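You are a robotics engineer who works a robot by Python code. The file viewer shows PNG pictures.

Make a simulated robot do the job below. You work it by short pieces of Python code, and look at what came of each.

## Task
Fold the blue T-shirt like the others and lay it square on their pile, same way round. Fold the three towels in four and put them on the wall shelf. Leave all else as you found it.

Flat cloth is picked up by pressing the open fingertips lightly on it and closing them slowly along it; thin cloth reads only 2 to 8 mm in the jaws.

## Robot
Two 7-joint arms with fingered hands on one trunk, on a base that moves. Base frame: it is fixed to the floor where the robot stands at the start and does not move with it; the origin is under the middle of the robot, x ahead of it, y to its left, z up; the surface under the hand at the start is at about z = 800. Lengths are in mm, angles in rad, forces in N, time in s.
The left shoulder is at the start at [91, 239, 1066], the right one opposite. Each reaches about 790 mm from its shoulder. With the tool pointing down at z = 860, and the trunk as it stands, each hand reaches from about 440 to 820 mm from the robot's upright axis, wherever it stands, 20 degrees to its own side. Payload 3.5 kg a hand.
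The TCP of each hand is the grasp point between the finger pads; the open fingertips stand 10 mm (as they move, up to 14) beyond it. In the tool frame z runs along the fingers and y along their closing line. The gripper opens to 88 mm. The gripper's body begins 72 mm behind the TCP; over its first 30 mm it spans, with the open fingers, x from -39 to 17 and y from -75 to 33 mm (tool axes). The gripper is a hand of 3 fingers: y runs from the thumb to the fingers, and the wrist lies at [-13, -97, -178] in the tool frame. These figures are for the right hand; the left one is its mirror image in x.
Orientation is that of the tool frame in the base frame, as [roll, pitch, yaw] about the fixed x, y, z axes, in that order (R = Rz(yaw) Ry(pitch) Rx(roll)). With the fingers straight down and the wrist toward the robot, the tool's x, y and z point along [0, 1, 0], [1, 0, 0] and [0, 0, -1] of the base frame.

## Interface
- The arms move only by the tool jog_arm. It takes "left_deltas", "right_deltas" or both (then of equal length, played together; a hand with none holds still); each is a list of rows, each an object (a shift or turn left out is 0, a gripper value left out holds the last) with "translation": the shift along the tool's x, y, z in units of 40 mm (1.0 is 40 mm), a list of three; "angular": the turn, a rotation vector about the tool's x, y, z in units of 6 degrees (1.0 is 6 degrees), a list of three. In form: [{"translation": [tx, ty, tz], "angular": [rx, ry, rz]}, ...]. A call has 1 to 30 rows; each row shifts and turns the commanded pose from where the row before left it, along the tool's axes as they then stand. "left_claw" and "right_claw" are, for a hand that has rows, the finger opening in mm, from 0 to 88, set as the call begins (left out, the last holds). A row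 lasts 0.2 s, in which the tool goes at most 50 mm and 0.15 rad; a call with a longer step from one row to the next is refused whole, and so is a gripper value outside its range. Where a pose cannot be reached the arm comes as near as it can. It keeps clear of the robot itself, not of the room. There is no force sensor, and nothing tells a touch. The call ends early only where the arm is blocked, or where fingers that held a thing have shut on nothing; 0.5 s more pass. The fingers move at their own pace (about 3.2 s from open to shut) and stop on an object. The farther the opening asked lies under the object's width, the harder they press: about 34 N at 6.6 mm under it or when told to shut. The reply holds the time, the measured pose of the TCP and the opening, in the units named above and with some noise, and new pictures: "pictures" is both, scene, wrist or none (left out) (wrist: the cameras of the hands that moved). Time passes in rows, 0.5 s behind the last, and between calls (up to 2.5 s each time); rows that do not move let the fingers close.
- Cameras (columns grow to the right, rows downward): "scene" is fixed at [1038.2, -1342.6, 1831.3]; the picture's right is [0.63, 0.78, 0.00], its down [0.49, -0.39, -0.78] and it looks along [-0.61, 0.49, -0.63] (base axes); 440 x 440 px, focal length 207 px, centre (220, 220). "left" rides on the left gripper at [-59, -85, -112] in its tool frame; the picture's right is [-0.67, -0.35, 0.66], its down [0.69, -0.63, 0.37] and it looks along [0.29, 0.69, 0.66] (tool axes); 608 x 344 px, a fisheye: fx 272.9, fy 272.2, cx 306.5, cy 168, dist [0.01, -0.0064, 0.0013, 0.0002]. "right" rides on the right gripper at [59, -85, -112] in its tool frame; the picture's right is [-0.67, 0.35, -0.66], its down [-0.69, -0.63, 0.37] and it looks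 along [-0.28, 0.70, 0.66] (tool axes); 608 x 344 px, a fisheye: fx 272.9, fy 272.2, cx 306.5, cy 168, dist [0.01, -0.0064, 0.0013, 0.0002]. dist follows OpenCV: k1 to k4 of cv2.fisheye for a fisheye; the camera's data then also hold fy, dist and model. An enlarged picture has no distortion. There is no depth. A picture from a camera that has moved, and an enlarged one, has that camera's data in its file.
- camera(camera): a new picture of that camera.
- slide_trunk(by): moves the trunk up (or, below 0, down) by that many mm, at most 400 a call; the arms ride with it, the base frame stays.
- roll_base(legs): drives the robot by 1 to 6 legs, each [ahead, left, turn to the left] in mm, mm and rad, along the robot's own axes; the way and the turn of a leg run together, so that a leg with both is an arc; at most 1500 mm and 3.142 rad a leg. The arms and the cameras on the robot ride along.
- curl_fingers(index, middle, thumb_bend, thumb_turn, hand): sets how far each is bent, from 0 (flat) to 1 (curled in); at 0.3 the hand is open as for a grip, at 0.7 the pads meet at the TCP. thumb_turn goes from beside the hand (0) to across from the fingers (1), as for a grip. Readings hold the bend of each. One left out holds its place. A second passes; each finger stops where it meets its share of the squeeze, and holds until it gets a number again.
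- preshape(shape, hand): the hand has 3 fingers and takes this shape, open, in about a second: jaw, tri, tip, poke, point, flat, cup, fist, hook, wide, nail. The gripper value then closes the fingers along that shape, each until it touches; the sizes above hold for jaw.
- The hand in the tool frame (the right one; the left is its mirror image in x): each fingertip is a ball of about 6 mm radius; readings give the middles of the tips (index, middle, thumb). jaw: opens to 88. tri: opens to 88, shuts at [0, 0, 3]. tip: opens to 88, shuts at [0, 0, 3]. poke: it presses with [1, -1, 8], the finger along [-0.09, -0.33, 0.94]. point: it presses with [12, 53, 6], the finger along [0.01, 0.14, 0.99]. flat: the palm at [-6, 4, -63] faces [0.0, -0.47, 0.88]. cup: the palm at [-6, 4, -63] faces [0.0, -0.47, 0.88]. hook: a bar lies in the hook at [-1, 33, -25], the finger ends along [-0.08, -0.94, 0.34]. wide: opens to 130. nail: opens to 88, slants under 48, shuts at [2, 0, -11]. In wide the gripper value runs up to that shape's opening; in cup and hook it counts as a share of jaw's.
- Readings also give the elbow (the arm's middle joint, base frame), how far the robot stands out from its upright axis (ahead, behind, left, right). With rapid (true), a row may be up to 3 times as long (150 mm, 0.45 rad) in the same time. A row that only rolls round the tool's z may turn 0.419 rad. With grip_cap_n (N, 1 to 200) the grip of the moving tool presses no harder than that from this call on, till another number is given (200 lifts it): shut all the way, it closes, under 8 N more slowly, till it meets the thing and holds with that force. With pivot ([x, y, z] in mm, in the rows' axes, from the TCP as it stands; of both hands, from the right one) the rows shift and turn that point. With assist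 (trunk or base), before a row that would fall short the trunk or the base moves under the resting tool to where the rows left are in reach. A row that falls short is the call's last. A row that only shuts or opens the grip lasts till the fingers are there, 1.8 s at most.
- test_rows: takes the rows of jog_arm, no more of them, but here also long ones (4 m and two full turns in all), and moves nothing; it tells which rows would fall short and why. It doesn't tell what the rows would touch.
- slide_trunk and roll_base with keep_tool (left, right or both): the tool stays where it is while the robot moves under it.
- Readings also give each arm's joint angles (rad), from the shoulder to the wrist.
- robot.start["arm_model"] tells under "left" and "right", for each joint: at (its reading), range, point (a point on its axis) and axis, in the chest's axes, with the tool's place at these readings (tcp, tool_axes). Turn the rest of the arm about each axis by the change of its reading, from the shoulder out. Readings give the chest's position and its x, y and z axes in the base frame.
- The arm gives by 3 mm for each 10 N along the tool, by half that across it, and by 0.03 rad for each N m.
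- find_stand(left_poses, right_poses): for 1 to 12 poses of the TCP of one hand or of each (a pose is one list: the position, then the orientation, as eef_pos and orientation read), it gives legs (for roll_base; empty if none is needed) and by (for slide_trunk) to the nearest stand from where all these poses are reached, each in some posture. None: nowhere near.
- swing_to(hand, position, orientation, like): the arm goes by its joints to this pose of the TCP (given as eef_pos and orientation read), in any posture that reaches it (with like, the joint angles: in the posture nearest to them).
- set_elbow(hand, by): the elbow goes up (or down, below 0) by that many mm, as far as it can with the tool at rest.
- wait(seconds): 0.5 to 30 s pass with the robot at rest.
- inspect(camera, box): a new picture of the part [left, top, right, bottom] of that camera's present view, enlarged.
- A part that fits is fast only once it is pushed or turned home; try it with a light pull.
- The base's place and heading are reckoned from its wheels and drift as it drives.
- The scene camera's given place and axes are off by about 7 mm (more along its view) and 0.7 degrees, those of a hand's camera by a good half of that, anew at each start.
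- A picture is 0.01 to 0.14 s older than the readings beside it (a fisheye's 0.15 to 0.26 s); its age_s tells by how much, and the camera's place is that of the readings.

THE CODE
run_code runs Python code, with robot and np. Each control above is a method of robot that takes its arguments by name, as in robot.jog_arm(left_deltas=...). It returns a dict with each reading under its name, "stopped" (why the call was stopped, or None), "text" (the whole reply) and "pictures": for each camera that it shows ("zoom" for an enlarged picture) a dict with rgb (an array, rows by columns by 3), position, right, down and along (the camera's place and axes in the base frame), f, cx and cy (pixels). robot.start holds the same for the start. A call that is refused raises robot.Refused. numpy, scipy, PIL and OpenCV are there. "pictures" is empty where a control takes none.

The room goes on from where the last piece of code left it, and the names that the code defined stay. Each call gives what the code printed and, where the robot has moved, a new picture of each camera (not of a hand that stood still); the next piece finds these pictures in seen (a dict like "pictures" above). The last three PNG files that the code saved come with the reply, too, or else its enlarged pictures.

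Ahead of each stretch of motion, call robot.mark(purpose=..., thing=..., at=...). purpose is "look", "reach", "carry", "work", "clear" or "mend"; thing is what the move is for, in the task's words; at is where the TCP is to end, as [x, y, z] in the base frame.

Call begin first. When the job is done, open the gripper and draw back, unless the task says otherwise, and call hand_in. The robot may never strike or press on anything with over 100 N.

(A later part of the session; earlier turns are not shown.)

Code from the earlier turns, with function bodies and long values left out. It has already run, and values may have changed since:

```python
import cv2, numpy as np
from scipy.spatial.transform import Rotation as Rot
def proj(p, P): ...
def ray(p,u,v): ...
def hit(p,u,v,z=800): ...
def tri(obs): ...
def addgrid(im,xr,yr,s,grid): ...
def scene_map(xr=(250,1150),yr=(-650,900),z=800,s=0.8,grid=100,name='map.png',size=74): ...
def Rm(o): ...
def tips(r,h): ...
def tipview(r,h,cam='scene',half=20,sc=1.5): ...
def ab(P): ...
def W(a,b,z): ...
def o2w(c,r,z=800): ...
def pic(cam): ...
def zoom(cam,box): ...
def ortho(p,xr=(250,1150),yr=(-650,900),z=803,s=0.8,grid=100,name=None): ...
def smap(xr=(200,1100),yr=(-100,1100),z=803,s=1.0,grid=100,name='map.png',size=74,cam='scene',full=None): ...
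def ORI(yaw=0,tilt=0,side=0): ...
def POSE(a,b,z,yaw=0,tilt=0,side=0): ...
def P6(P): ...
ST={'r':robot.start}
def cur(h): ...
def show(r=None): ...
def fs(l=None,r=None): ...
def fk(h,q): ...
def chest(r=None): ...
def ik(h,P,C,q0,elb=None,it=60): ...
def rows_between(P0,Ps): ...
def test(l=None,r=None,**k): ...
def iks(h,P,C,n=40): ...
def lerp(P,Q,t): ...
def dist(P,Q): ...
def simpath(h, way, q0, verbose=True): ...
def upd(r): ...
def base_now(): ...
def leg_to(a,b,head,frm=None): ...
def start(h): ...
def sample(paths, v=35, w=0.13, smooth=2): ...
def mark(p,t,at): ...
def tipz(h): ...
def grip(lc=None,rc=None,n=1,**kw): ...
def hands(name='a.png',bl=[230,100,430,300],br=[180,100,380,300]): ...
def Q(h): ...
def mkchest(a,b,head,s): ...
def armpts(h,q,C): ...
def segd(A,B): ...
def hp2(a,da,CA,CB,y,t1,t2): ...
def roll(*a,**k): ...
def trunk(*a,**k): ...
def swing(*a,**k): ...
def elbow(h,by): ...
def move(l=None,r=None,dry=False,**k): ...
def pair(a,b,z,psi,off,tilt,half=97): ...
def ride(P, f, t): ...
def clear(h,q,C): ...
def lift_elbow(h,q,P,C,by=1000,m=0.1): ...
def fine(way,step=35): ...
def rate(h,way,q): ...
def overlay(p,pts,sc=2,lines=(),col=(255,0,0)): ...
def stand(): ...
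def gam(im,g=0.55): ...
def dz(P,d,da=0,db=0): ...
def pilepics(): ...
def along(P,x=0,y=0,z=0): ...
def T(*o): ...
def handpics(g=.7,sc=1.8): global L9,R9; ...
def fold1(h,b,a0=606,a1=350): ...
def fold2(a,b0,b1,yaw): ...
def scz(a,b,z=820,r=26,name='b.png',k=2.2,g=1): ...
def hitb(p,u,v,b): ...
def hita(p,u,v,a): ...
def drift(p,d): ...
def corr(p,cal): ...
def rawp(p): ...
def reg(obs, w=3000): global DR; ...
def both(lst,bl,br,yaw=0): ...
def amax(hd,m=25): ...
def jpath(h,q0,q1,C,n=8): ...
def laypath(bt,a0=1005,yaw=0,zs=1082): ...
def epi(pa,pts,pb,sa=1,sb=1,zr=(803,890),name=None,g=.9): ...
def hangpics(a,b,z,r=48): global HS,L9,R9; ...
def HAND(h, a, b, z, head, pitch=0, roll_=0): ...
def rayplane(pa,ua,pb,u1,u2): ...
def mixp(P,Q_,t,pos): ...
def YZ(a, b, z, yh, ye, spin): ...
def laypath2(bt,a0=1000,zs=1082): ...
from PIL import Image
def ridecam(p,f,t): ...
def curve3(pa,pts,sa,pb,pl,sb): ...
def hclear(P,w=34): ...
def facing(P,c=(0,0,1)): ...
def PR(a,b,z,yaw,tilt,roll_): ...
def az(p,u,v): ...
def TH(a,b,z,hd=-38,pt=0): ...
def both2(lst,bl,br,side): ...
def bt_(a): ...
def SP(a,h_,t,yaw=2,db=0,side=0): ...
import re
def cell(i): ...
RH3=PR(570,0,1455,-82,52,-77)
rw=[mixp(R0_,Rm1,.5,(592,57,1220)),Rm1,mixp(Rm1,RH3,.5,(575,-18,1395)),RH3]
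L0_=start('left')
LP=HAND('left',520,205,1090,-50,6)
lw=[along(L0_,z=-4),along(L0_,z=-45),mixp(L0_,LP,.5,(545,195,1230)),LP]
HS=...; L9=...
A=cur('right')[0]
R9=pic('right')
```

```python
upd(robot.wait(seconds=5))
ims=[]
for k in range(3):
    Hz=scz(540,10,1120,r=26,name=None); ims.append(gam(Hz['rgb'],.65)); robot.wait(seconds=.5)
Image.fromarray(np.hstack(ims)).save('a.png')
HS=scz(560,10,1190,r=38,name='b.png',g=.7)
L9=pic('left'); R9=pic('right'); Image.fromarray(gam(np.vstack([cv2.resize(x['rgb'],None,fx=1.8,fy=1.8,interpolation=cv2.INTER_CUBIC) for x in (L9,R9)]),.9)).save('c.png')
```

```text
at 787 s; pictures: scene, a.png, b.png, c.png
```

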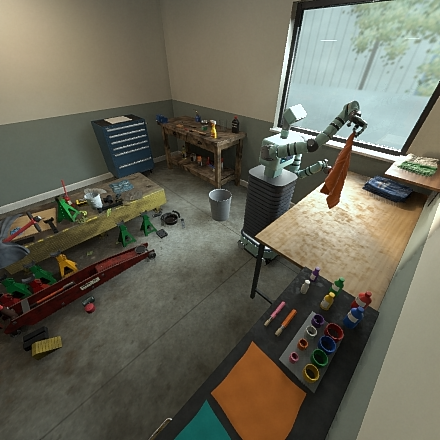

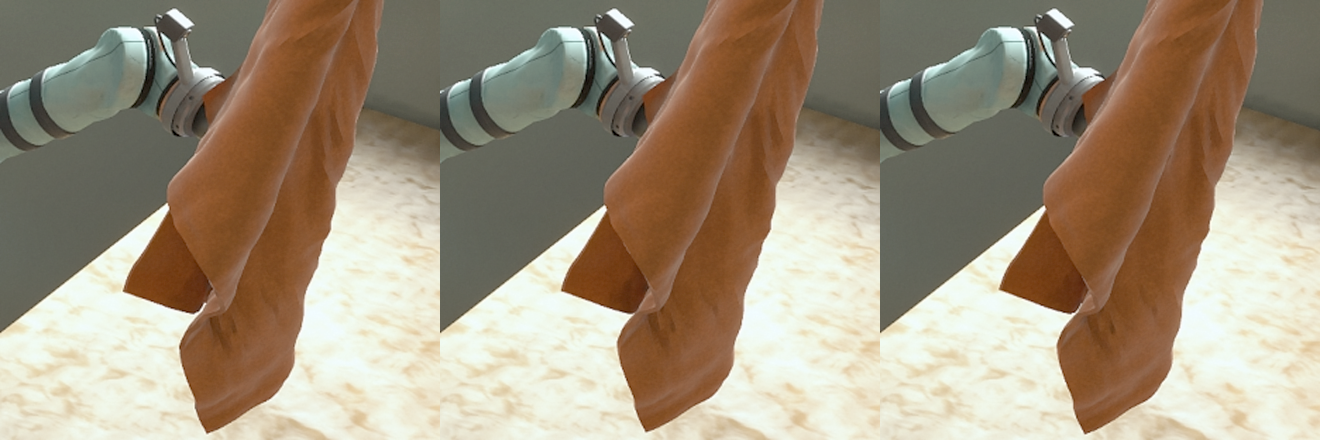

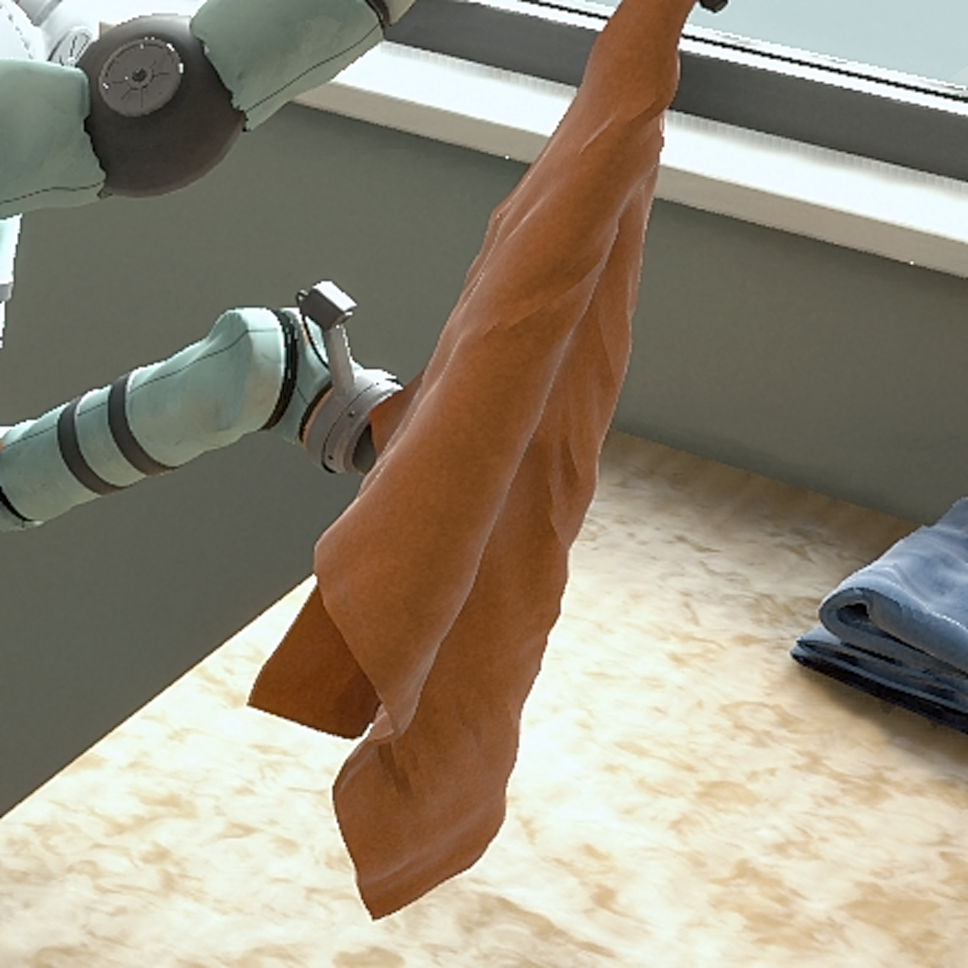

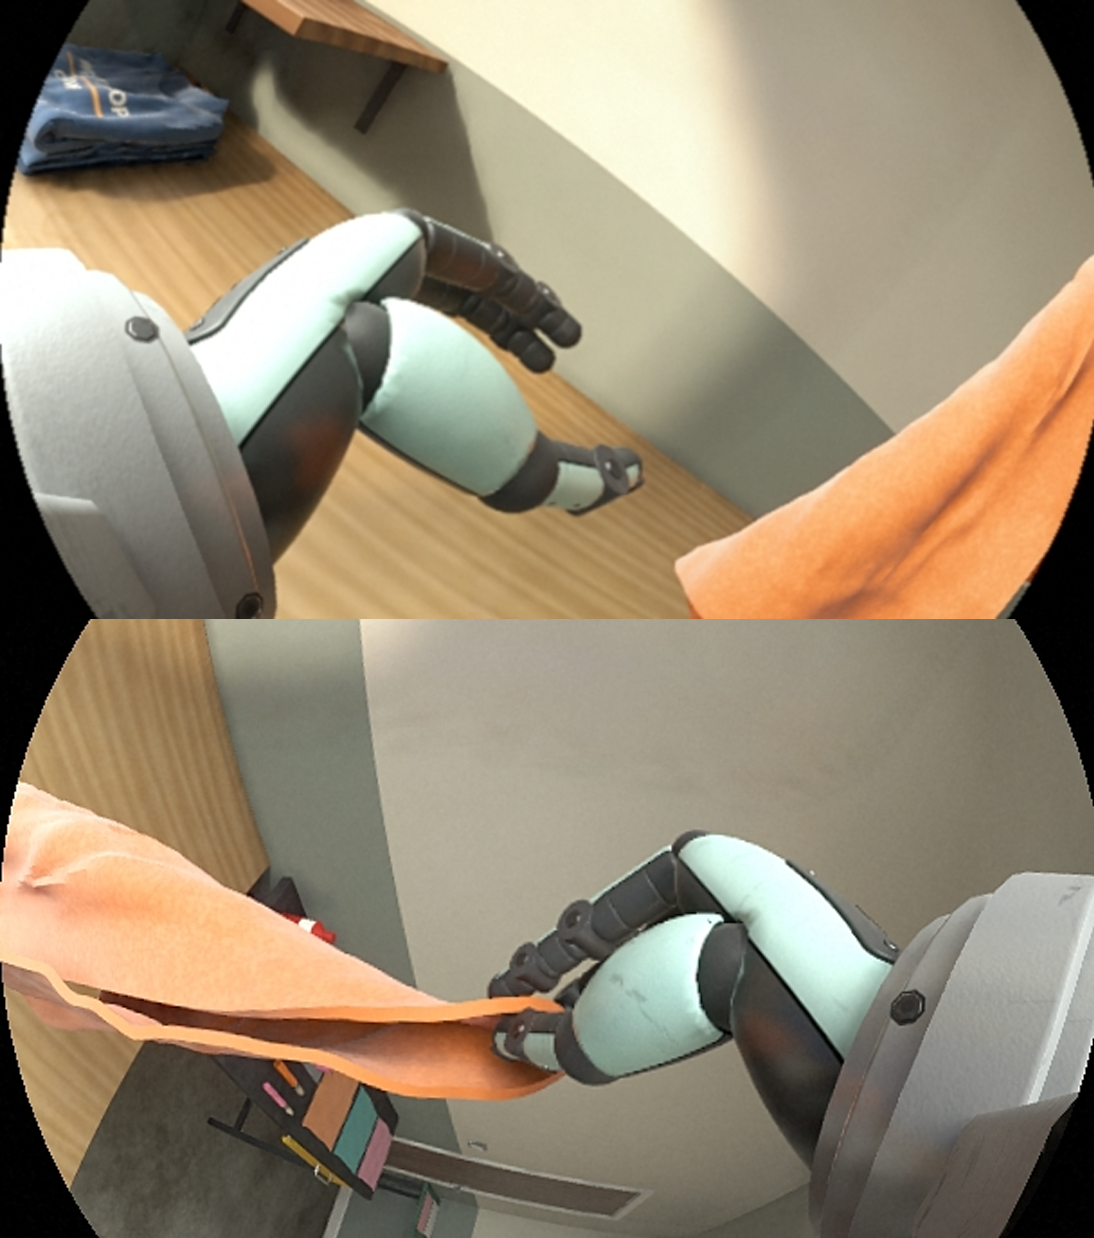

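```python
C=chest(); R0_=start('right'); q0=Q('right')
def RT(a,b,z,psi,dev):
    return (W(a,b,z),Rot.from_euler('z',np.radians(psi)).as_matrix()@R0_[1]@Rot.from_euler('y',np.radians(dev)).as_matrix())
print(ab(RT(0,0,0,0,30)[1][:,2]).round(2))
import itertools
res=[]
for a,b,z in itertools.product((430,500,570),(-120,-20,80,180),(1330,1400,1470)):
    for dev in (0,25,50):
        best=None; q=q0
        for psi in range(0,-101,-20):
            P=RT(a,b,z,psi,dev)
            q,e,ea,el=ik('right',P,C,q,it=80)
            if e+ea*100<2: best=(psi,q.round(2))
            elif best: break
        if best: res.append((a,b,z,dev,best))
for r_ in res:
    if r_[4][0]<=-40: print(r_)
print(len(res))
for a,b in itertools.product((430,500,570),(-50,50,150,250)):
    best=None; q=Q('left')
    for hd in range(-50,41,10):
        q,e,ea,el=ik('left',HAND('left',a,b,1060,hd,0),C,q,it=80)
        if e+ea*100<2: best=hd
    print('left',a,b,best)
```

```text
[ 0.16 -0.36 -0.92]
(430, -120, 1330, 0, (-60, array([ 1.55, -0.33,  0.44,  1.39, -0.88, -2.83,  0.82])))
(430, -120, 1330, 25, (-40, array([ 1.56, -0.36,  0.36,  1.8 , -0.45, -2.83,  0.75])))
(430, -120, 1400, 0, (-80, array([ 2.25, -0.29,  1.7 ,  0.95, -1.66, -2.83,  1.42])))
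(430, -120, 1400, 25, (-80, array([ 2.06, -0.33,  1.06,  1.19, -1.1 , -2.83,  1.38])))
(430, -120, 1400, 50, (-100, array([ 2.08, -0.37,  1.05,  1.31, -1.05, -2.83,  1.82])))
(430, -120, 1470, 0, (-60, array([ 2.06, -0.18,  0.81,  0.91, -1.02, -2.83,  0.88])))
(430, -120, 1470, 25, (-80, array([ 2.44, -0.17,  1.66,  0.83, -1.44, -2.83,  1.62])))
(430, -120, 1470, 50, (-100, array([ 2.42, -0.22,  1.47,  0.98, -1.26, -2.83,  2.  ])))
(430, -20, 1400, 0, (-60, array([ 2.6 , -0.37,  2.36,  0.84, -1.95, -2.74,  1.53])))
(430, -20, 1400, 25, (-60, array([ 2.87, -0.37,  2.54,  1.12, -2.18, -2.19,  1.4 ])))
(430, -20, 1400, 50, (-100, array([ 2.82, -0.29,  2.54,  1.03, -1.86, -2.63,  2.45])))
(430, -20, 1470, 25, (-60, array([ 2.58, -0.31,  1.78,  0.75, -1.31, -2.83,  1.6 ])))
(430, -20, 1470, 50, (-80, array([ 2.57, -0.36,  1.61,  0.92, -1.13, -2.83,  1.98])))
(430, 80, 1470, 25, (-40, array([ 2.77, -0.21,  2.54,  0.4 , -1.63, -2.83,  1.82])))
(430, 80, 1470, 50, (-60, array([ 2.76, -0.37,  1.96,  0.7 , -1.18, -2.72,  1.98])))
(500, -120, 1330, 0, (-60, array([ 1.74, -0.27,  0.72,  0.98, -0.83, -2.83,  1.15])))
(500, -120, 1330, 25, (-80, array([ 1.95, -0.3 ,  1.13,  1.01, -0.94, -2.83,  1.66])))
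(500, -120, 1330, 50, (-100, array([ 1.92, -0.35,  1.05,  1.19, -0.85, -2.83,  2.06])))
(500, -120, 1400, 0, (-60, array([ 2.02, -0.17,  1.03,  0.69, -1.  , -2.83,  1.22])))
(500, -120, 1400, 25, (-80, array([ 2.3 , -0.12,  1.74,  0.66, -1.35, -2.83,  1.86])))
(500, -120, 1400, 50, (-100, array([ 2.21, -0.21,  1.38,  0.9 , -1.04, -2.83,  2.17])))
(500, -120, 1470, 0, (-40, array([ 2.  , -0.04,  0.44,  0.8 , -0.38, -2.83,  0.88])))
(500, -120, 1470, 25, (-60, array([ 2.26, -0.03,  1.11,  0.59, -0.76, -2.83,  1.48])))
(500, -120, 1470, 50, (-80, array([ 2.25, -0.09,  1.08,  0.8 , -0.7 , -2.83,  1.85])))
(500, -20, 1330, 50, (-100, array([ 2.46, -0.37,  2.14,  0.88, -1.53, -2.65,  2.47])))
(500, -20, 1400, 0, (-40, array([ 2.05, -0.34,  0.83,  0.71, -0.7 , -2.83,  1.14])))
(500, -20, 1400, 25, (-60, array([ 2.32, -0.3 ,  1.51,  0.65, -1.02, -2.83,  1.73])))
(500, -20, 1400, 50, (-80, array([ 2.27, -0.37,  1.32,  0.88, -0.84, -2.83,  2.08])))
(500, -20, 1470, 25, (-40, array([ 2.31, -0.18,  0.99,  0.61, -0.46, -2.83,  1.4 ])))
(500, -20, 1470, 50, (-60, array([ 2.32, -0.23,  1.06,  0.81, -0.49, -2.83,  1.79])))
(500, 80, 1330, 50, (-80, array([ 2.6 , -0.37,  2.51,  0.66, -1.74, -2.54,  2.43])))
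(500, 80, 1400, 25, (-40, array([ 2.43, -0.29,  1.57,  0.32, -0.79, -2.83,  1.83])))
(500, 80, 1470, 50, (-40, array([ 2.39, -0.26,  0.97,  0.65, -0.11, -2.83,  1.84])))
(570, -120, 1330, 0, (-40, array([ 1.68, -0.06,  0.23,  0.86, -0.12, -2.83,  1.15])))
(570, -120, 1330, 25, (-60, array([ 1.83, -0.11,  0.67,  0.8 , -0.32, -2.83,  1.59])))
(570, -120, 1330, 50, (-100, array([ 2.09, -0.1 ,  1.43,  0.59, -0.89, -2.83,  2.47])))
(570, -120, 1400, 0, (-40, array([ 1.95,  0.05,  0.23,  0.51,  0.01, -2.83,  1.23])))
(570, -120, 1400, 25, (-40, array([ 1.88,  0.01,  0.4 ,  0.91,  0.07, -2.83,  1.3 ])))
(570, -120, 1400, 50, (-80, array([ 2.07, -0.03,  0.88,  0.66, -0.38, -2.83,  2.07])))
(570, -120, 1470, 25, (-40, array([ 2.27,  0.23,  0.12,  0.19,  0.32, -2.57,  1.37])))
(570, -120, 1470, 50, (-60, array([ 2.16,  0.14,  0.56,  0.56,  0.08, -2.78,  1.82])))
(570, -20, 1330, 25, (-40, array([ 1.84, -0.24,  0.49,  0.87, -0.06, -2.83,  1.51])))
(570, -20, 1330, 50, (-80, array([ 2.06, -0.27,  1.1 ,  0.66, -0.53, -2.83,  2.31])))
(570, -20, 1400, 25, (-40, array([ 2.14, -0.06,  0.5 ,  0.39,  0.1 , -2.8 ,  1.65])))
(570, -20, 1400, 50, (-60, array([ 2.08, -0.16,  0.72,  0.73, -0.09, -2.83,  1.97])))
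(570, -20, 1470, 50, (-40, array([ 2.18,  0.05,  0.39,  0.62,  0.47, -2.8 ,  1.79])))
(570, 80, 1330, 50, (-60, array([ 2.1 , -0.29,  0.76,  0.49, -0.02, -2.82,  2.32])))
(570, 80, 1400, 50, (-40, array([ 2.12, -0.15,  0.35,  0.6 ,  0.51, -2.81,  2.03])))
70
left 430 -50 -40
left 430 50 -20
left 430 150 -10
left 430 250 0
left 500 -50 -40
left 500 50 -20
left 500 150 -10
left 500 250 0
left 570 -50 -40
left 570 50 -30
left 570 150 -10
left 570 250 0
at 787 s; pictures: none, as the robot has not moved
```

```python
for a,b,z,psi,dev in [(510,-50,1420,-45,0),(510,-50,1420,-50,8),(490,-50,1430,-50,5),(490,-70,1430,-55,5),(480,-40,1430,-50,10),(480,-70,1440,-60,10),(470,-90,1440,-62,5)]:
    P=RT(a,b,z,psi,dev); r_=rate('right',[(R0_,C),(P,C)],q0)
    c1=np.array([a,b,z])+Rot.from_euler('z',np.radians(psi)).apply([-80,-25,-406])
    best=None; q=Q('left')
    for hd in range(-60,21,5):
        q,e,ea,el=ik('left',HAND('left',c1[0]+20,c1[1]-10,c1[2]+24,hd,0),C,q,it=80)
        if e+ea*100<2: best=(hd,el.round().tolist())
    print((a,b,z,psi,dev),r_[:3],r_[3].round(2),c1.round(),'flap',40+psi,'left',best)
    move(r=[P],dry=True,v=10,w=.07)
```

```text
(510, -50, 1420, -45, 0) (np.float64(0.6), 0.03, (427, 'table')) [ 2.16 -0.21  1.06  0.51 -0.85 -2.83  1.26] [ 436.  -11. 1014.] flap -5 left (-35, [64.0, 203.0, 948.0])
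12 rows: right hand would fall short: row 3, 4, 5, 6, 7, 8, 9, 10, 11, 12 (row 3: the arm would meet the robot's body; short by 4.0 mm and 0.035 rad; no clear posture reaches the last pose from here; it does with the base 0.0 mm ahead and 100.0 to the left; it does with the tool turned by [0.052, -0.192, 0.175] rad about the base axes; with assist the robot looks for a place from which the rows are in reach)
(510, -50, 1420, -50, 8) (np.float64(0.6), 0.03, (427, 'table')) [ 2.27 -0.18  1.42  0.44 -1.06 -2.83  1.46] [ 439.   -5. 1014.] flap -10 left (-35, [62.0, 203.0, 948.0])
13 rows: right hand would fall short: row 3, 4, 5, 6, 7, 8, 9, 10, 11, 12, 13 (row 3: the arm would meet the robot's body; short by 3.0 mm and 0.035 rad; no clear posture reaches the last pose from here; it does with the base 0.0 mm ahead and 100.0 to the left; it does with the tool turned by [0.017, -0.209, 0.157] rad about the base axes; with assist the robot looks for a place from which the rows are in reach)
(490, -50, 1430, -50, 5) (np.float64(0.6), 0.03, (427, 'table')) [ 2.24 -0.25  1.27  0.59 -1.03 -2.83  1.31] [ 419.   -5. 1024.] flap -10 left (-35, [45.0, 202.0, 949.0])
13 rows: right hand would fall short: row 3, 4, 5, 6, 7, 8, 9, 10, 11, 12, 13 (row 3: the arm would meet the robot's body; short by 7.0 mm and 0.052 rad; no clear posture reaches the last pose from here; it does with the base 0.0 mm ahead and 100.0 to the left; it does with the tool turned by [0.017, -0.209, 0.157] rad about the base axes; with assist the robot looks for a place from which the rows are in reach)
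(490, -70, 1430, -55, 5) (np.float64(0.6), 0.03, (427, 'table')) [ 2.26 -0.2   1.44  0.56 -1.2  -2.83  1.37] [ 424.  -19. 1024.] flap -15 left (-35, [64.0, 202.0, 949.0])
14 rows: right hand would fall short: row 3, 4, 5, 6, 7, 8, 9, 10, 11, 12, 13, 14 (row 3: the arm would meet the robot's body; short by 5.0 mm and 0.035 rad; the last pose is in reach with the trunk moved by 150.0 mm; with assist the robot looks for a place from which the rows are in reach)
(480, -40, 1430, -50, 10) (np.float64(0.6), 0.03, (427, 'table')) [ 2.23 -0.3   1.19  0.71 -0.95 -2.83  1.3 ] [ 409.    5. 1024.] flap -10 left (-30, [41.0, 202.0, 950.0])
13 rows: right hand would fall short: row 3, 4, 5, 6, 7, 8, 9, 10, 11, 12, 13 (row 3: the arm would meet the robot's body; short by 8.0 mm and 0.07 rad; the last pose is in reach with the trunk moved by 100.0 mm; with assist the robot looks for a place from which the rows are in reach)
(480, -70, 1440, -60, 10) (np.float64(0.6), 0.03, (427, 'table')) [ 2.44 -0.14  2.04  0.52 -1.63 -2.83  1.6 ] [ 418.  -13. 1034.] flap -20 left (-35, [57.0, 202.0, 949.0])
15 rows: right hand would fall short: row 3, 4, 5, 6, 7, 8, 9, 10, 11, 12, 13, 14, 15 (row 3: the arm would meet the robot's body; short by 6.0 mm and 0.052 rad; the last pose is in reach with the trunk moved by 150.0 mm; with assist the robot looks for a place from which the rows are in reach)
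(470, -90, 1440, -62, 5) (np.float64(0.6), 0.03, (427, 'table')) [ 2.31 -0.2   1.59  0.64 -1.4  -2.83  1.38] [ 410.  -31. 1034.] flap -22 left (-35, [70.0, 201.0, 949.0])
16 rows: right hand would fall short: row 3, 4, 5, 6, 7, 8, 9, 10, 11, 12, 13, 14, 15, 16 (row 3: the arm would meet the robot's body; short by 5.0 mm and 0.035 rad; the last pose is in reach with the trunk moved by 150.0 mm; with assist the robot looks for a place from which the rows are in reach)
at 787 s; pictures: scene
```

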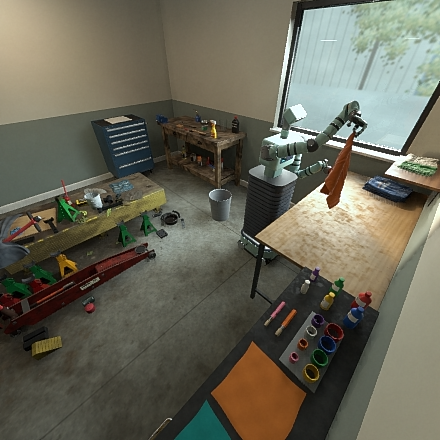

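```python
import io,contextlib
def ok_(**k):
    b=io.StringIO()
    with contextlib.redirect_stdout(b): o=move(dry=True,**k)
    m=re.search(r'short by ([\d.]+) mm and ([\d.]+) rad',b.getvalue())
    return o if o else (m.groups() if m else b.getvalue()[:80])
for pos in [(570,0,1455),(570,-80,1440),(560,-120,1420),(600,-60,1400),(540,-150,1440)]:
    out=[]
    for dev in (-30,-15,0):
        best=None
        for psi in (30,15,0,-15,-30,-45):
            P=RT(*pos,psi,dev)
            if ok_(r=[(P[0],lerp(R0_,P,.3)[1]),P],v=25,w=.13) is True: best=psi
            elif best is not None: break
        out.append((dev,best))
    print(pos,out)
for pos in [(500,-25,1070),(500,-80,1050),(500,-130,1050),(500,40,1070)]:
    best=None
    for hd in range(-60,11,10):
        if ok_(l=[HAND('left',*pos,hd,0)],v=25,w=.13) is True: best=hd
    print('left',pos,best)
```

```text
(570, 0, 1455) [(-30, 0), (-15, 0), (0, 0)]
(570, -80, 1440) [(-30, -30), (-15, -30), (0, -30)]
(560, -120, 1420) [(-30, -30), (-15, -30), (0, -45)]
(600, -60, 1400) [(-30, -15), (-15, -15), (0, -15)]
(540, -150, 1440) [(-30, -45), (-15, -45), (0, -45)]
left (500, -25, 1070) -40
left (500, -80, 1050) -60
left (500, -130, 1050) -60
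left (500, 40, 1070) -30
at 787 s; pictures: scene
```

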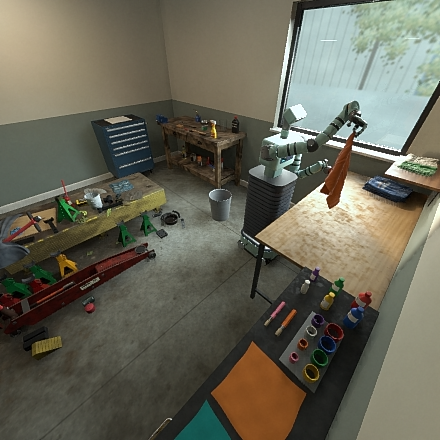

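```python
P=RT(570,-75,1445,-28,-30); rw=[(W(570,-45,1450),lerp(R0_,P,.35)[1]),P]
if ok_(r=rw,v=10,w=.08) is True:
    mark('mend','orange towel',P)
    move(r=rw,v=9,w=.07,hold=2); upd(robot.wait(seconds=3)); show()
    HS=scz(560,-50,1190,r=40,name='b.png',g=.7)
    L9=pic('left'); R9=pic('right'); Image.fromarray(gam(np.vstack([cv2.resize(x['rgb'],None,fx=1.8,fy=1.8,interpolation=cv2.INTER_CUBIC) for x in (L9,R9)]),.9)).save('c.png')
else: print('no')
```

```text
left tcp [ 518.7  206.4 1089.7] zdir [ 0.64 -0.76 -0.1 ] ydir [0.77 0.64 0.  ] w 40.9 elbow [ 99. 295. 923.] q [0.09, -0.11, -0.11, 2.3, 0.36, -0.99, 1.59]
right tcp [ 570.4  -74.7 1444.6] zdir [-0.43 -0.89 -0.16] ydir [ 0.87 -0.45  0.17] w 0.0 elbow [ 331.  -12. 1358.] q [2.07, 0.06, -0.65, 0.28, 0.51, -2.66, 0.87]
base [36. 94.] -0.4 chest [  25.   93. 1224.] bow 3.9 trunk [-299.0, 156.0] t 793.0 stopped None
at 794 s; pictures: scene, right, b.png, c.png
```

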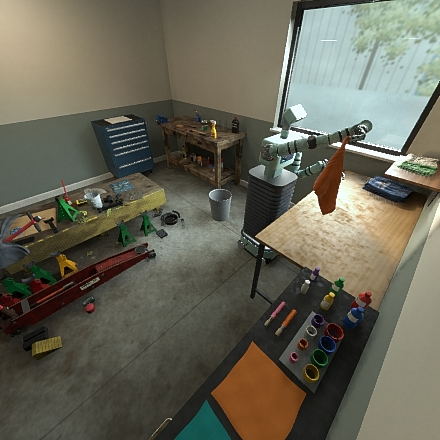

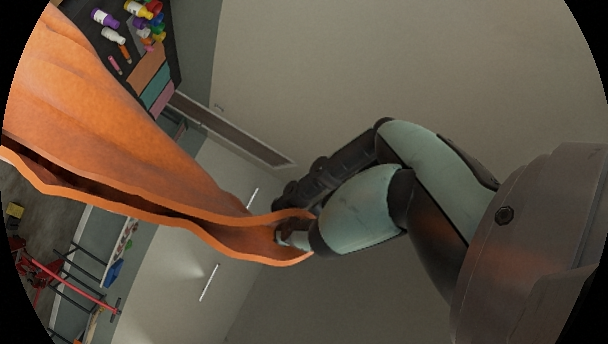

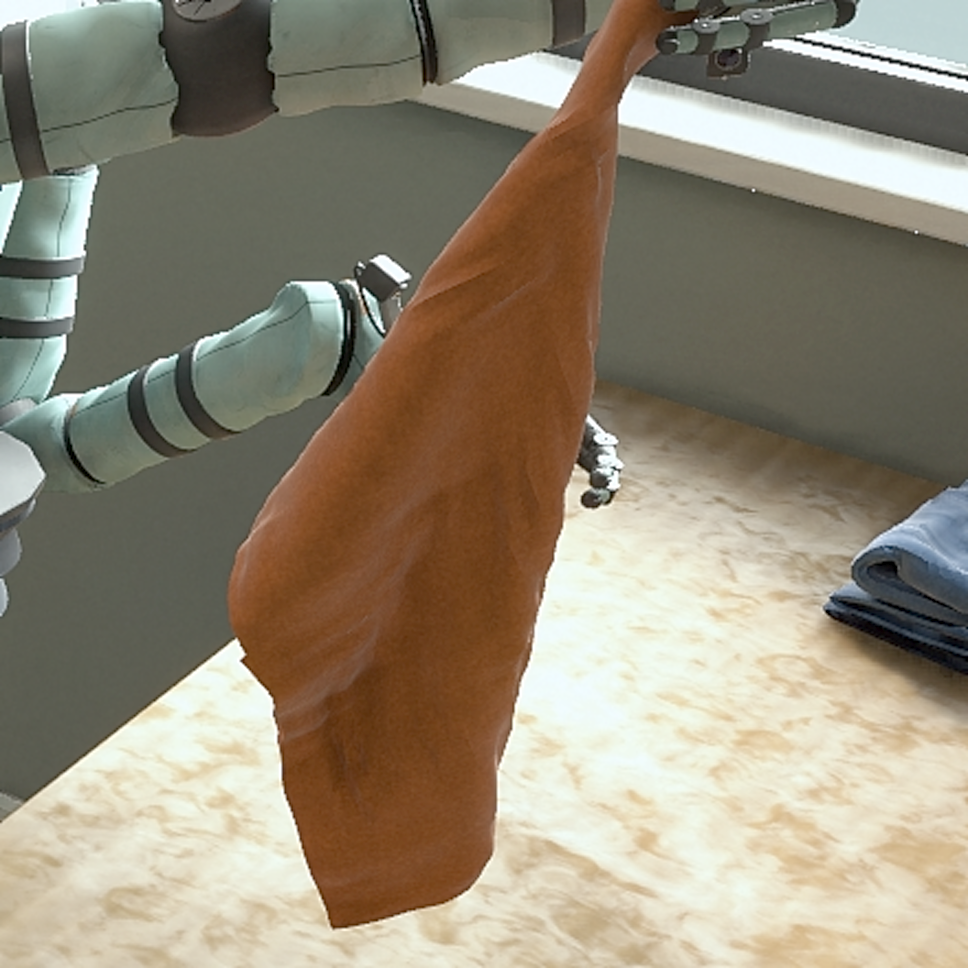

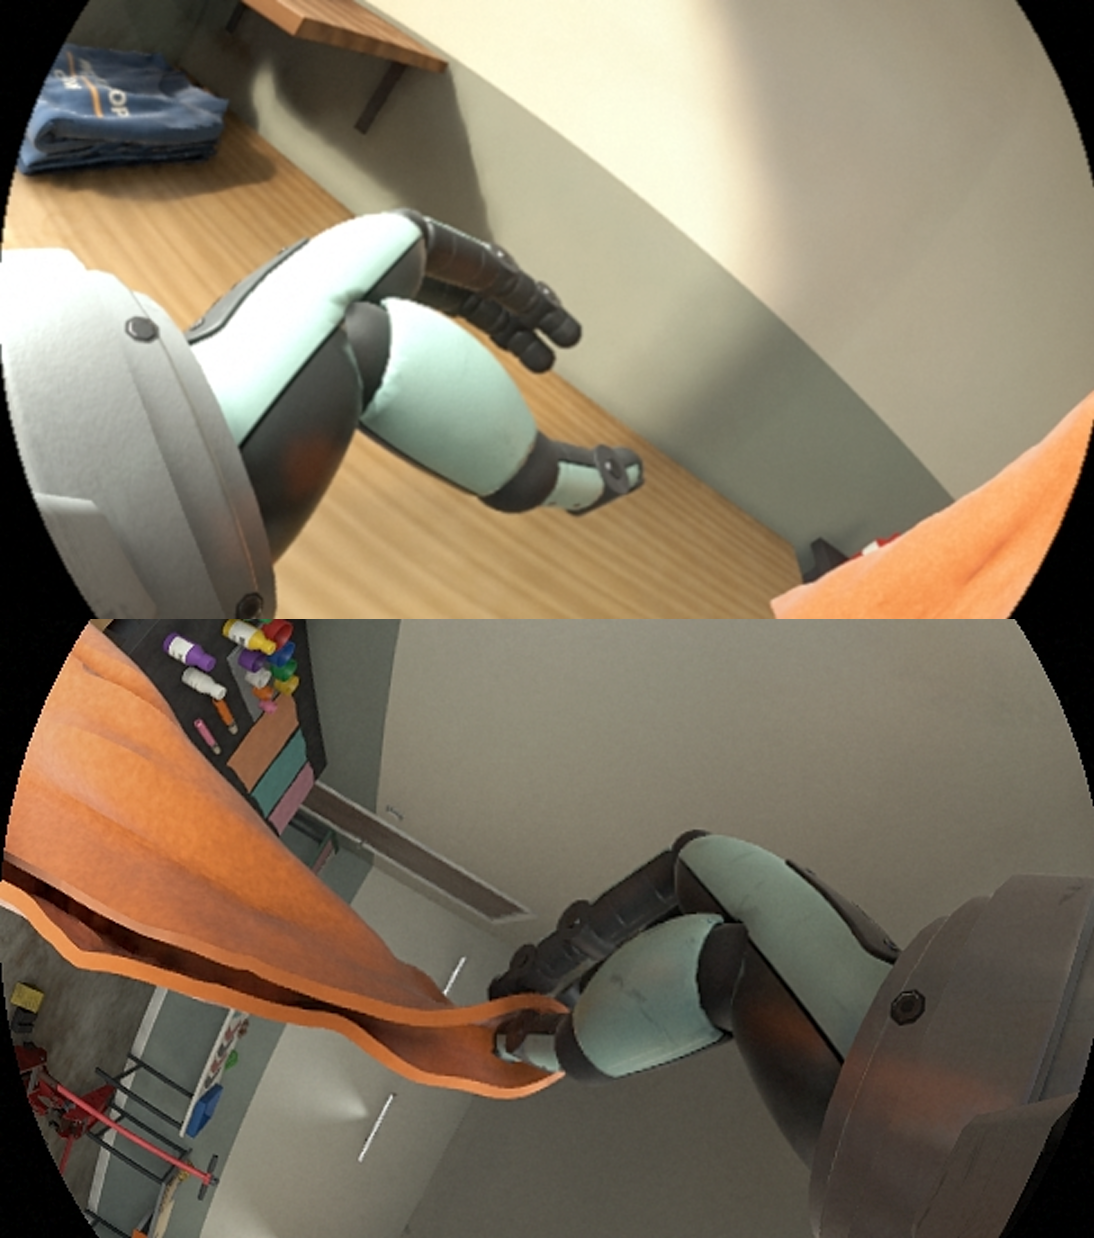

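```python
A=cur('right')[0]
Hz=scz(490,-50,1060,r=14,name='b.png',g=.6)
for nm,(u,v) in dict(C1=(242,660),C2=(332,927),lobe=(230,590)).items():
    print(nm,[(hitb(HS,u/2.2,v/2.2,b).round().tolist(),round(np.linalg.norm(W(*hitb(HS,u/2.2,v/2.2,b))-A))) for b in (-120,-90,-60,-30,0)])
for t in (230,260,290,320,350):
    X=L9['position']+ray(L9,770/1.8,602/1.8)*t; print(t,ab(X).round(),round(np.linalg.norm(X-A)),(proj(HS,X)*2.2).round())
print('long edge from right cam'); 
for uv in [(430,1017),(350,1005),(250,975),(150,935),(60,885),(5,860)]:
    print(uv,[ab(R9['position']+ray(R9,uv[0]/1.8,(uv[1]-619)/1.8)*t).round().tolist() for t in (150,200,250,300)])
```

```text
C1 [([490.0, -120.0, 1083.0], 374), ([479.0, -90.0, 1065.0], 391), ([469.0, -60.0, 1048.0], 410), ([458.0, -30.0, 1030.0], 432), ([447.0, -0.0, 1013.0], 455)]
C2 [([588.0, -120.0, 949.0], 498), ([579.0, -90.0, 929.0], 516), ([571.0, -60.0, 908.0], 537), ([562.0, -30.0, 887.0], 559), ([554.0, -0.0, 867.0], 583)]
lobe [([472.0, -120.0, 1119.0], 343), ([460.0, -90.0, 1103.0], 360), ([449.0, -60.0, 1086.0], 379), ([438.0, -30.0, 1069.0], 400), ([427.0, -0.0, 1053.0], 424)]
230 [ 524.   76. 1063.] 413 [451. 594.]
260 [ 542.   55. 1051.] 416 [457. 636.]
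290 [ 560.   35. 1038.] 421 [464. 679.]
320 [ 578.   14. 1026.] 428 [470. 722.]
350 [ 596.   -6. 1013.] 438 [477. 766.]
long edge from right cam
(430, 1017) [[553.0, -80.0, 1419.0], [552.0, -130.0, 1428.0], [550.0, -179.0, 1437.0], [549.0, -228.0, 1446.0]]
(350, 1005) [[545.0, -82.0, 1396.0], [541.0, -132.0, 1397.0], [537.0, -182.0, 1399.0], [533.0, -232.0, 1400.0]]
(250, 975) [[538.0, -79.0, 1366.0], [531.0, -128.0, 1357.0], [525.0, -177.0, 1348.0], [519.0, -226.0, 1339.0]]
(150, 935) [[533.0, -70.0, 1336.0], [525.0, -115.0, 1317.0], [517.0, -161.0, 1298.0], [509.0, -206.0, 1279.0]]
(60, 885) [[531.0, -55.0, 1309.0], [523.0, -96.0, 1281.0], [514.0, -136.0, 1254.0], [506.0, -177.0, 1226.0]]
(5, 860) [[529.0, -44.0, 1295.0], [520.0, -81.0, 1263.0], [510.0, -118.0, 1231.0], [501.0, -155.0, 1198.0]]
at 794 s; pictures: b.png
```

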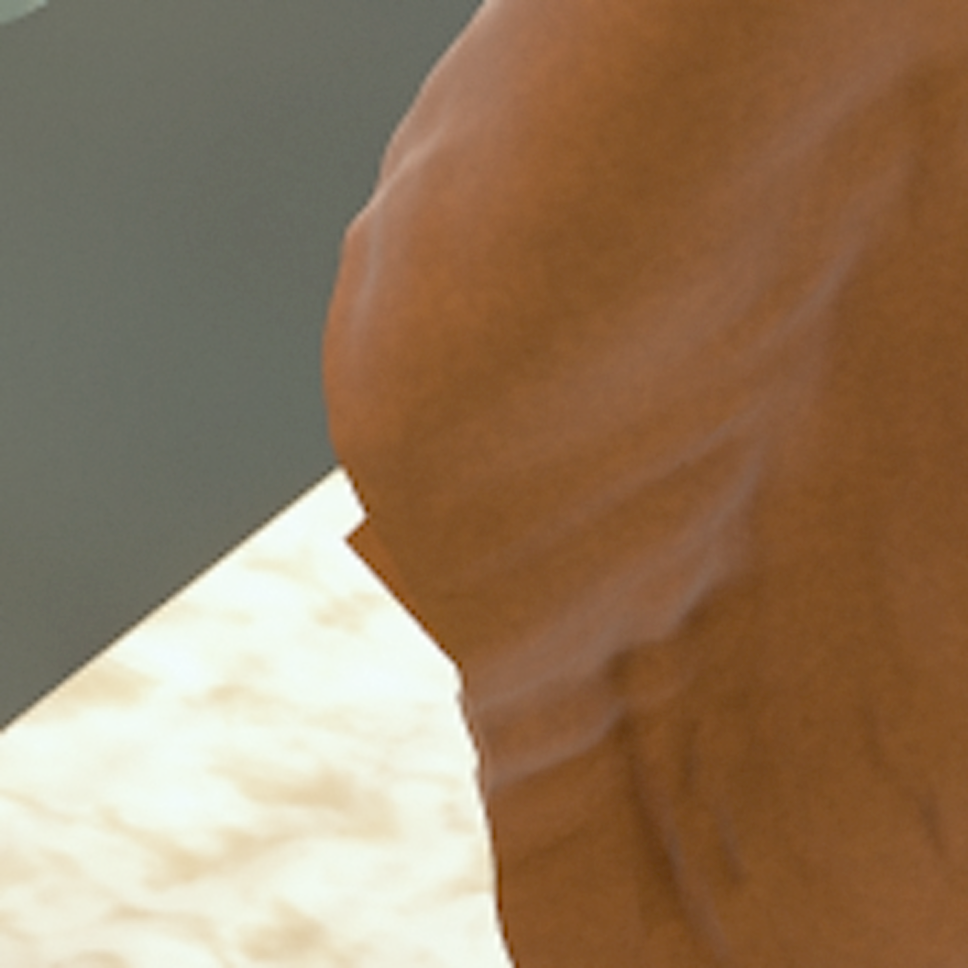

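```python
for pos in [(440,15,1078),(470,-40,1070),(490,-80,1070),(495,-20,1070),(500,20,1070)]:
    print(pos,[(hd,pt,ok_(l=[HAND('left',*pos,hd,pt)],v=25,w=.13)) for hd in (-50,-42,-34) for pt in (0,)])
P=HAND('left',440,18,1078,-48,0)
mark('reach','orange towel',HAND('left',490,-70,1070,-48,0))
move(l=[HAND('left',465,120,1084,-49,3),P],v=[26,18]); show()
L9=pic('left'); Image.fromarray(gam(cv2.resize(L9['rgb'],None,fx=2,fy=2,interpolation=cv2.INTER_CUBIC),1.1)).save('c.png')
LZ=zoom('left',[330,150,524,344]); Image.fromarray(gam(cv2.resize(LZ['rgb'],None,fx=1.6,fy=1.6,interpolation=cv2.INTER_CUBIC),1.2)).save('a.png')
Hz=scz(480,-40,1070,r=18,name='b.png',g=.6)
```

```text
(440, 15, 1078) [(-50, 0, True), (-42, 0, True), (-34, 0, True)]
(470, -40, 1070) [(-50, 0, True), (-42, 0, ('9.0', '0.0')), (-34, 0, ('16.0', '0.017'))]
(490, -80, 1070) [(-50, 0, True), (-42, 0, ('12.0', '0.0')), (-34, 0, ('16.0', '0.017'))]
(495, -20, 1070) [(-50, 0, True), (-42, 0, True), (-34, 0, ('23.0', '0.035'))]
(500, 20, 1070) [(-50, 0, True), (-42, 0, True), (-34, 0, True)]
left tcp [ 439.3   19.  1077.2] zdir [ 0.67 -0.74  0.  ] ydir [0.74 0.67 0.  ] w 40.8 elbow [ 98. 288. 925.] q [0.12, -0.07, -0.89, 2.1, -0.73, -1.08, 2.62]
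right tcp [ 570.5  -75.  1444.2] zdir [-0.43 -0.89 -0.16] ydir [ 0.87 -0.45  0.17] w 0.0 elbow [ 329.   -9. 1358.] q [2.06, 0.03, -0.45, 0.26, 0.26, -2.6, 0.8]
base [36. 94.] -0.4 chest [  25.   93. 1224.] bow 3.9 trunk [-299.0, 156.0] t 796.8 stopped None
at 797 s; pictures: scene, left, c.png, a.png, b.png
```

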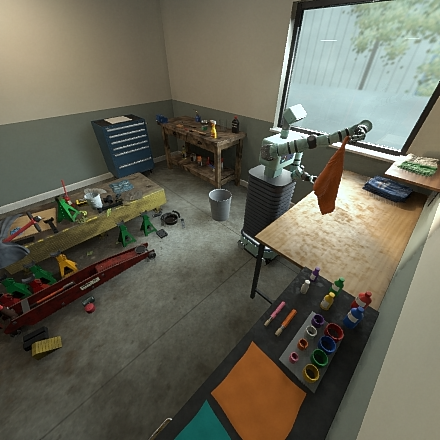

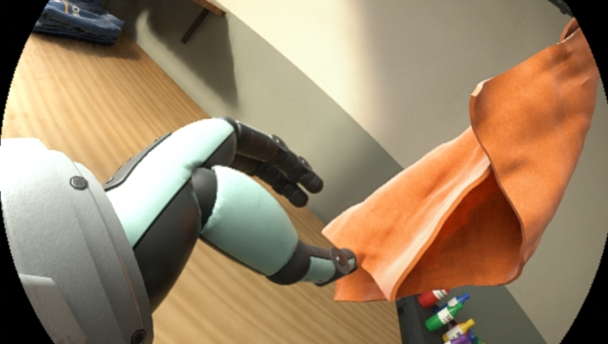

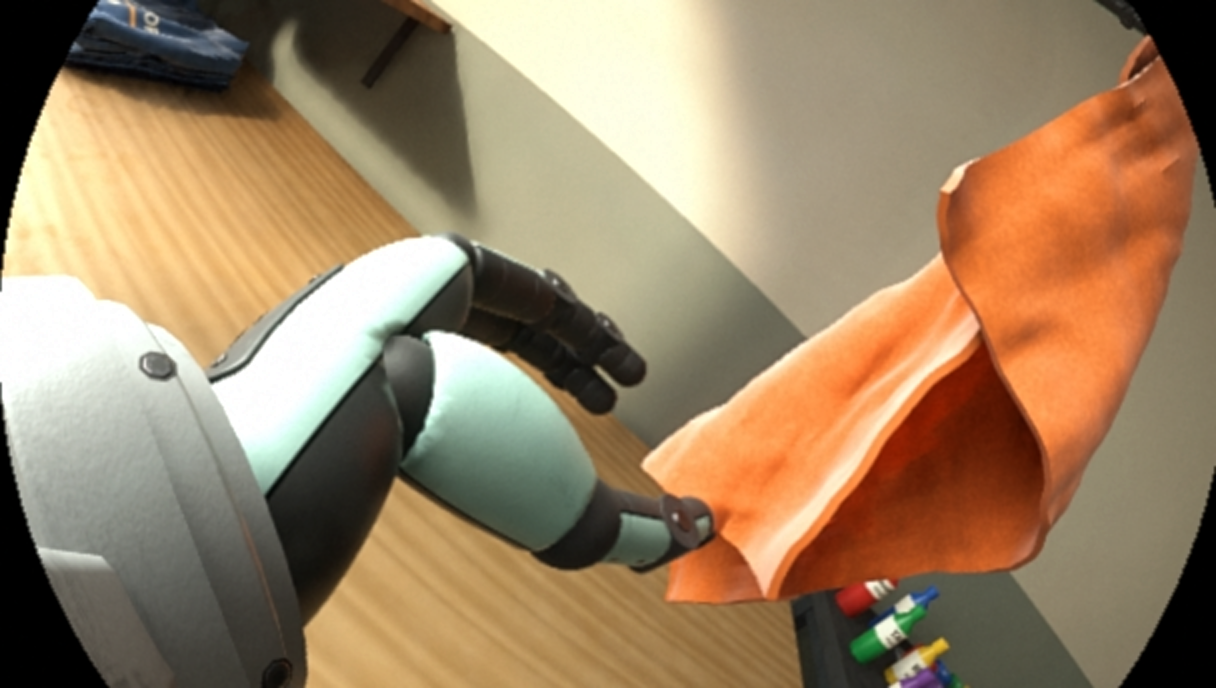

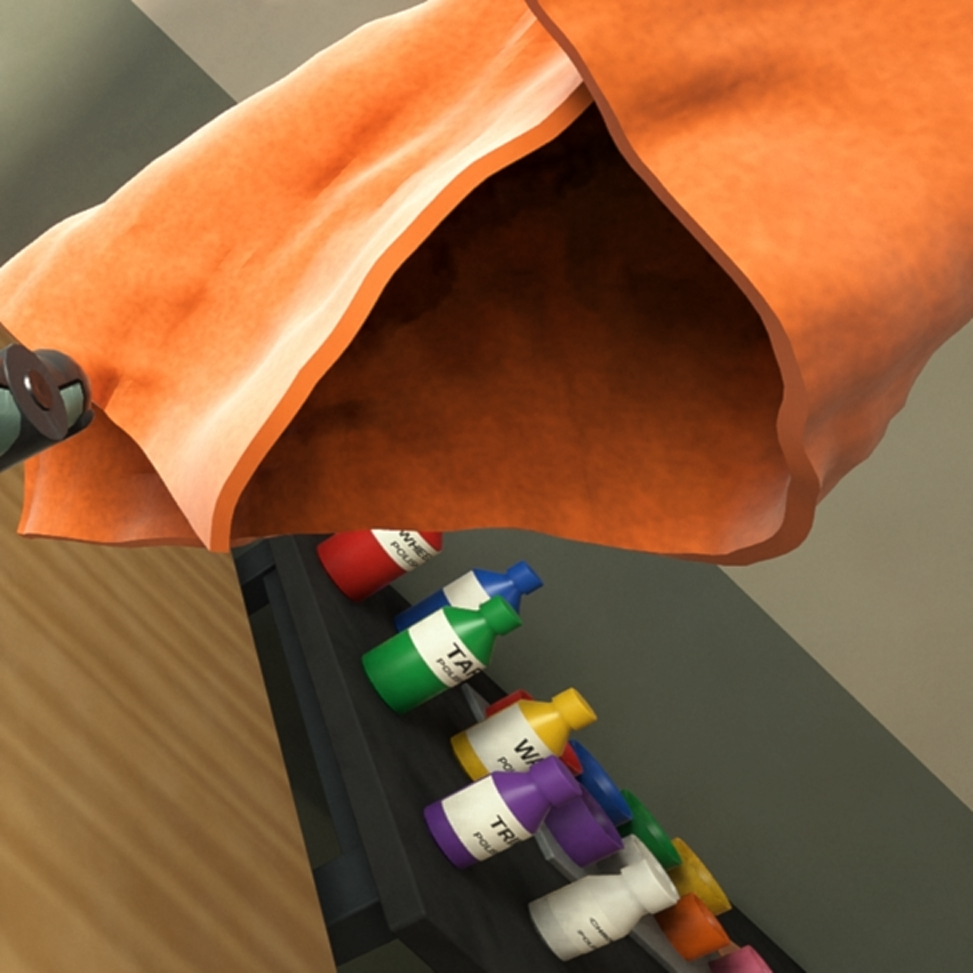

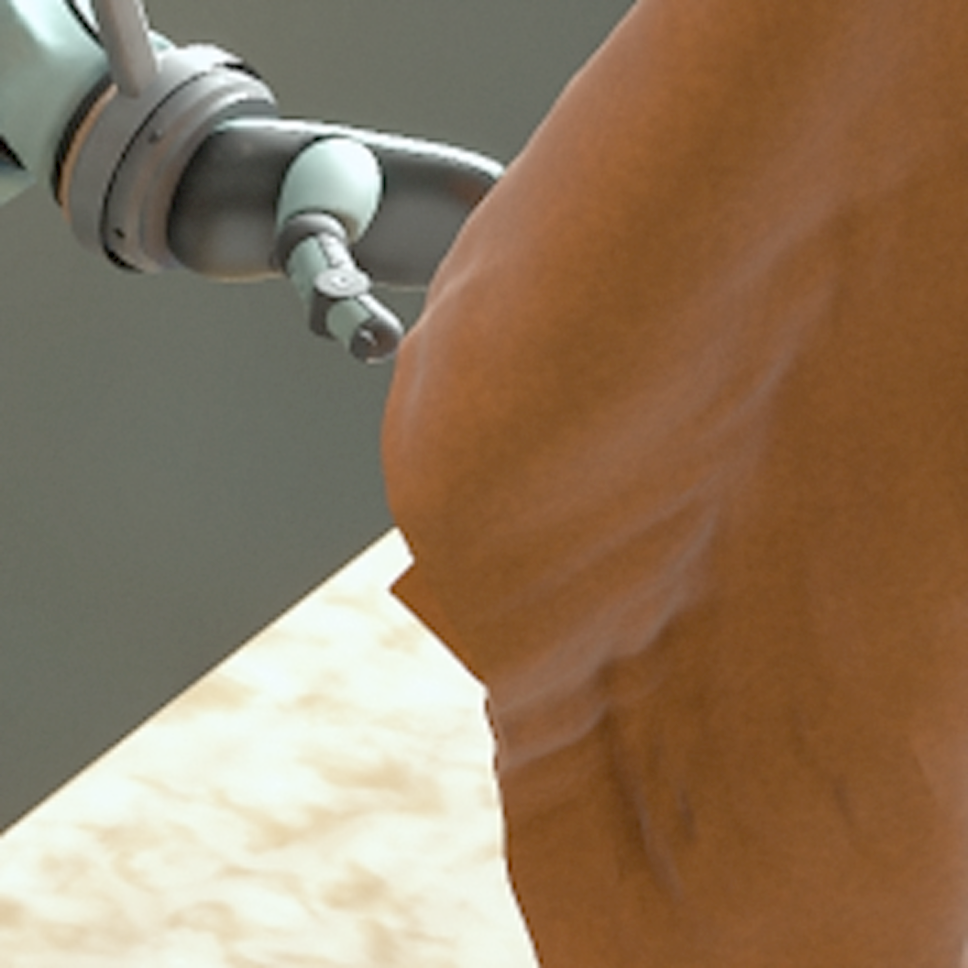

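```python
X1,e=tri([(LZ,220/1.6,549/1.6),(Hz,389/2.2,589/2.2)]); print('C1',ab(X1).round(1),np.round(e,1),round(np.linalg.norm(X1-cur('right')[0])))
print('short edge'); se=curve3(Hz,[(410,612),(440,642),(465,668),(485,688)],2.2,LZ,[(214,548),(185,510),(160,478),(135,442),(110,415),(90,402),(40,360),(0,320)],1.6)
print('long edge'); le=curve3(Hz,[(400,577),(411,565)],2.2,LZ,[(222,548),(224,515),(245,465),(290,400),(340,335),(380,272)],1.6)
# long edge from length constraint
A=cur('right')[0]; D=np.linalg.norm(X1-A)
prev=X1; s_=0; LE_=[X1]
for uv in [(224,515),(245,465),(290,400),(340,335),(380,272),(450,195),(520,145)]:
    ts=np.linspace(150,330,721); P_=LZ['position']+ts[:,None]*ray(LZ,uv[0]/1.6,uv[1]/1.6)
    f_=np.linalg.norm(P_-X1,axis=1)+np.linalg.norm(P_-A,axis=1); k=f_.argmin(); LE_.append(P_[k]); print(uv,ab(P_[k]).round(),round(f_[k]-D,1))
print('C2',T((LZ,22/1.6,532/1.6),(HS,332/2.2,927/2.2)),'rim',T((LZ,770/1.6,555/1.6),(Hz,392/2.2,500/2.2)))
print('cam',ab(LZ['position']).round())
print('thumb tip px',proj(Hz,tips(ST['r'],'left'))*2.2)
```

```text
C1 [ 472.7  -78.7 1054.2] [0.1 0.1] 402
short edge
(410, 612) [ 480.  -79. 1051.] 0.0 [204. 535.]
(440, 642) [ 490.  -80. 1047.] 0.0 [190. 516.]
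(465, 668) [ 499.  -81. 1044.] 0.0 [180. 503.]
(485, 688) [ 506.  -82. 1041.] 0.1 [172. 494.]
long edge
(400, 577) [ 474.  -76. 1057.] 0.0 [223. 532.]
(411, 565) [ 474.  -74. 1060.] 0.0 [224. 515.]
(224, 515) [ 476.  -75. 1060.] 1.3
(245, 465) [ 481.  -72. 1070.] 1.9
(290, 400) [ 487.  -69. 1088.] 1.8
(340, 335) [ 493.  -67. 1106.] 1.8
(380, 272) [ 498.  -64. 1122.] 2.2
(450, 195) [ 505.  -63. 1146.] 2.0
(520, 145) [ 508.  -66. 1165.] 1.2
C2 ([587.0, -111.0, 945.0], 1.9) rim ([505.0, -183.0, 1138.0], 0.6)
cam [ 301.   46. 1134.]
thumb tip px [[588.82853905 332.75792205]
 [574.50131304 380.05216098]
 [383.46355362 336.71917912]]
at 797 s; pictures: none, as the robot has not moved
```

```python
o=W(524,76,1063); d=W(596,-6,1013)-o; d/=np.linalg.norm(d); o1=L9['position']; d1=ray(L9,643/2,465/2)
t=np.linalg.lstsq(np.column_stack([d1,-d]),o-o1,rcond=None)[0]; AP=o1+d1*t[0]; print('apex',ab(AP).round(),ab(o+d*t[1]).round(),round(np.linalg.norm(AP-A)))
for uv in [(160,478),(135,442),(110,415),(90,402),(10,335)]:
    print(uv,[(ab(LZ['position']+t_*ray(LZ,uv[0]/1.6,uv[1]/1.6)).round().tolist(),round(np.linalg.norm(LZ['position']+t_*ray(LZ,uv[0]/1.6,uv[1]/1.6)-A))) for t_ in (255,270,285,300)])
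for pt in (0,12,22):
    print(pt,[(hd,ok_(l=[HAND('left',470,-60,1080,hd,pt),HAND('left',512,-78,1068,hd,pt)],v=12,w=.1)) for hd in (-52,-47,-42,-37)])
for ro in (-25,25):
    print('roll',ro,ab(HAND('left',0,0,0,-45,15,ro)[1][:,1]).round(2),[(hd,ok_(l=[HAND('left',470,-60,1080,hd,15,ro),HAND('left',512,-78,1068,hd,15,ro)],v=12,w=.1)) for hd in (-52,-47,-42,-37)])
```

```text
apex [621. -34. 991.] [622. -35. 995.] 457
(160, 478) [([505.0, -76.0, 1042.0], 407), ([517.0, -83.0, 1037.0], 411), ([529.0, -91.0, 1031.0], 415), ([541.0, -98.0, 1026.0], 420)]
(135, 442) [([510.0, -67.0, 1042.0], 406), ([523.0, -74.0, 1037.0], 410), ([535.0, -80.0, 1031.0], 414), ([547.0, -87.0, 1026.0], 419)]
(110, 415) [([514.0, -59.0, 1041.0], 407), ([527.0, -65.0, 1036.0], 411), ([539.0, -71.0, 1030.0], 415), ([552.0, -77.0, 1025.0], 420)]
(90, 402) [([516.0, -53.0, 1039.0], 409), ([529.0, -59.0, 1033.0], 413), ([541.0, -64.0, 1028.0], 417), ([554.0, -70.0, 1022.0], 422)]
(10, 335) [([524.0, -26.0, 1033.0], 416), ([537.0, -30.0, 1027.0], 421), ([550.0, -34.0, 1022.0], 425), ([564.0, -38.0, 1016.0], 430)]
0 [(-52, True), (-47, ('12.0', '0.0')), (-42, ('7.0', '0.017')), (-37, ('10.0', '0.017'))]
12 [(-52, True), (-47, True), (-42, True), (-37, ('7.0', '0.017'))]
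22 [(-52, True), (-47, True), (-42, ('6.0', '0.035')), (-37, ('5.0', '0.017'))]
roll -25 [ 0.56  0.72 -0.41] [(-52, ('12.0', '0.07')), (-47, ('6.0', '0.035')), (-42, ('4.0', '0.035')), (-37, ('12.0', '0.087'))]
roll 25 [0.72 0.56 0.41] [(-52, True), (-47, True), (-42, True), (-37, True)]
at 797 s; pictures: scene
```

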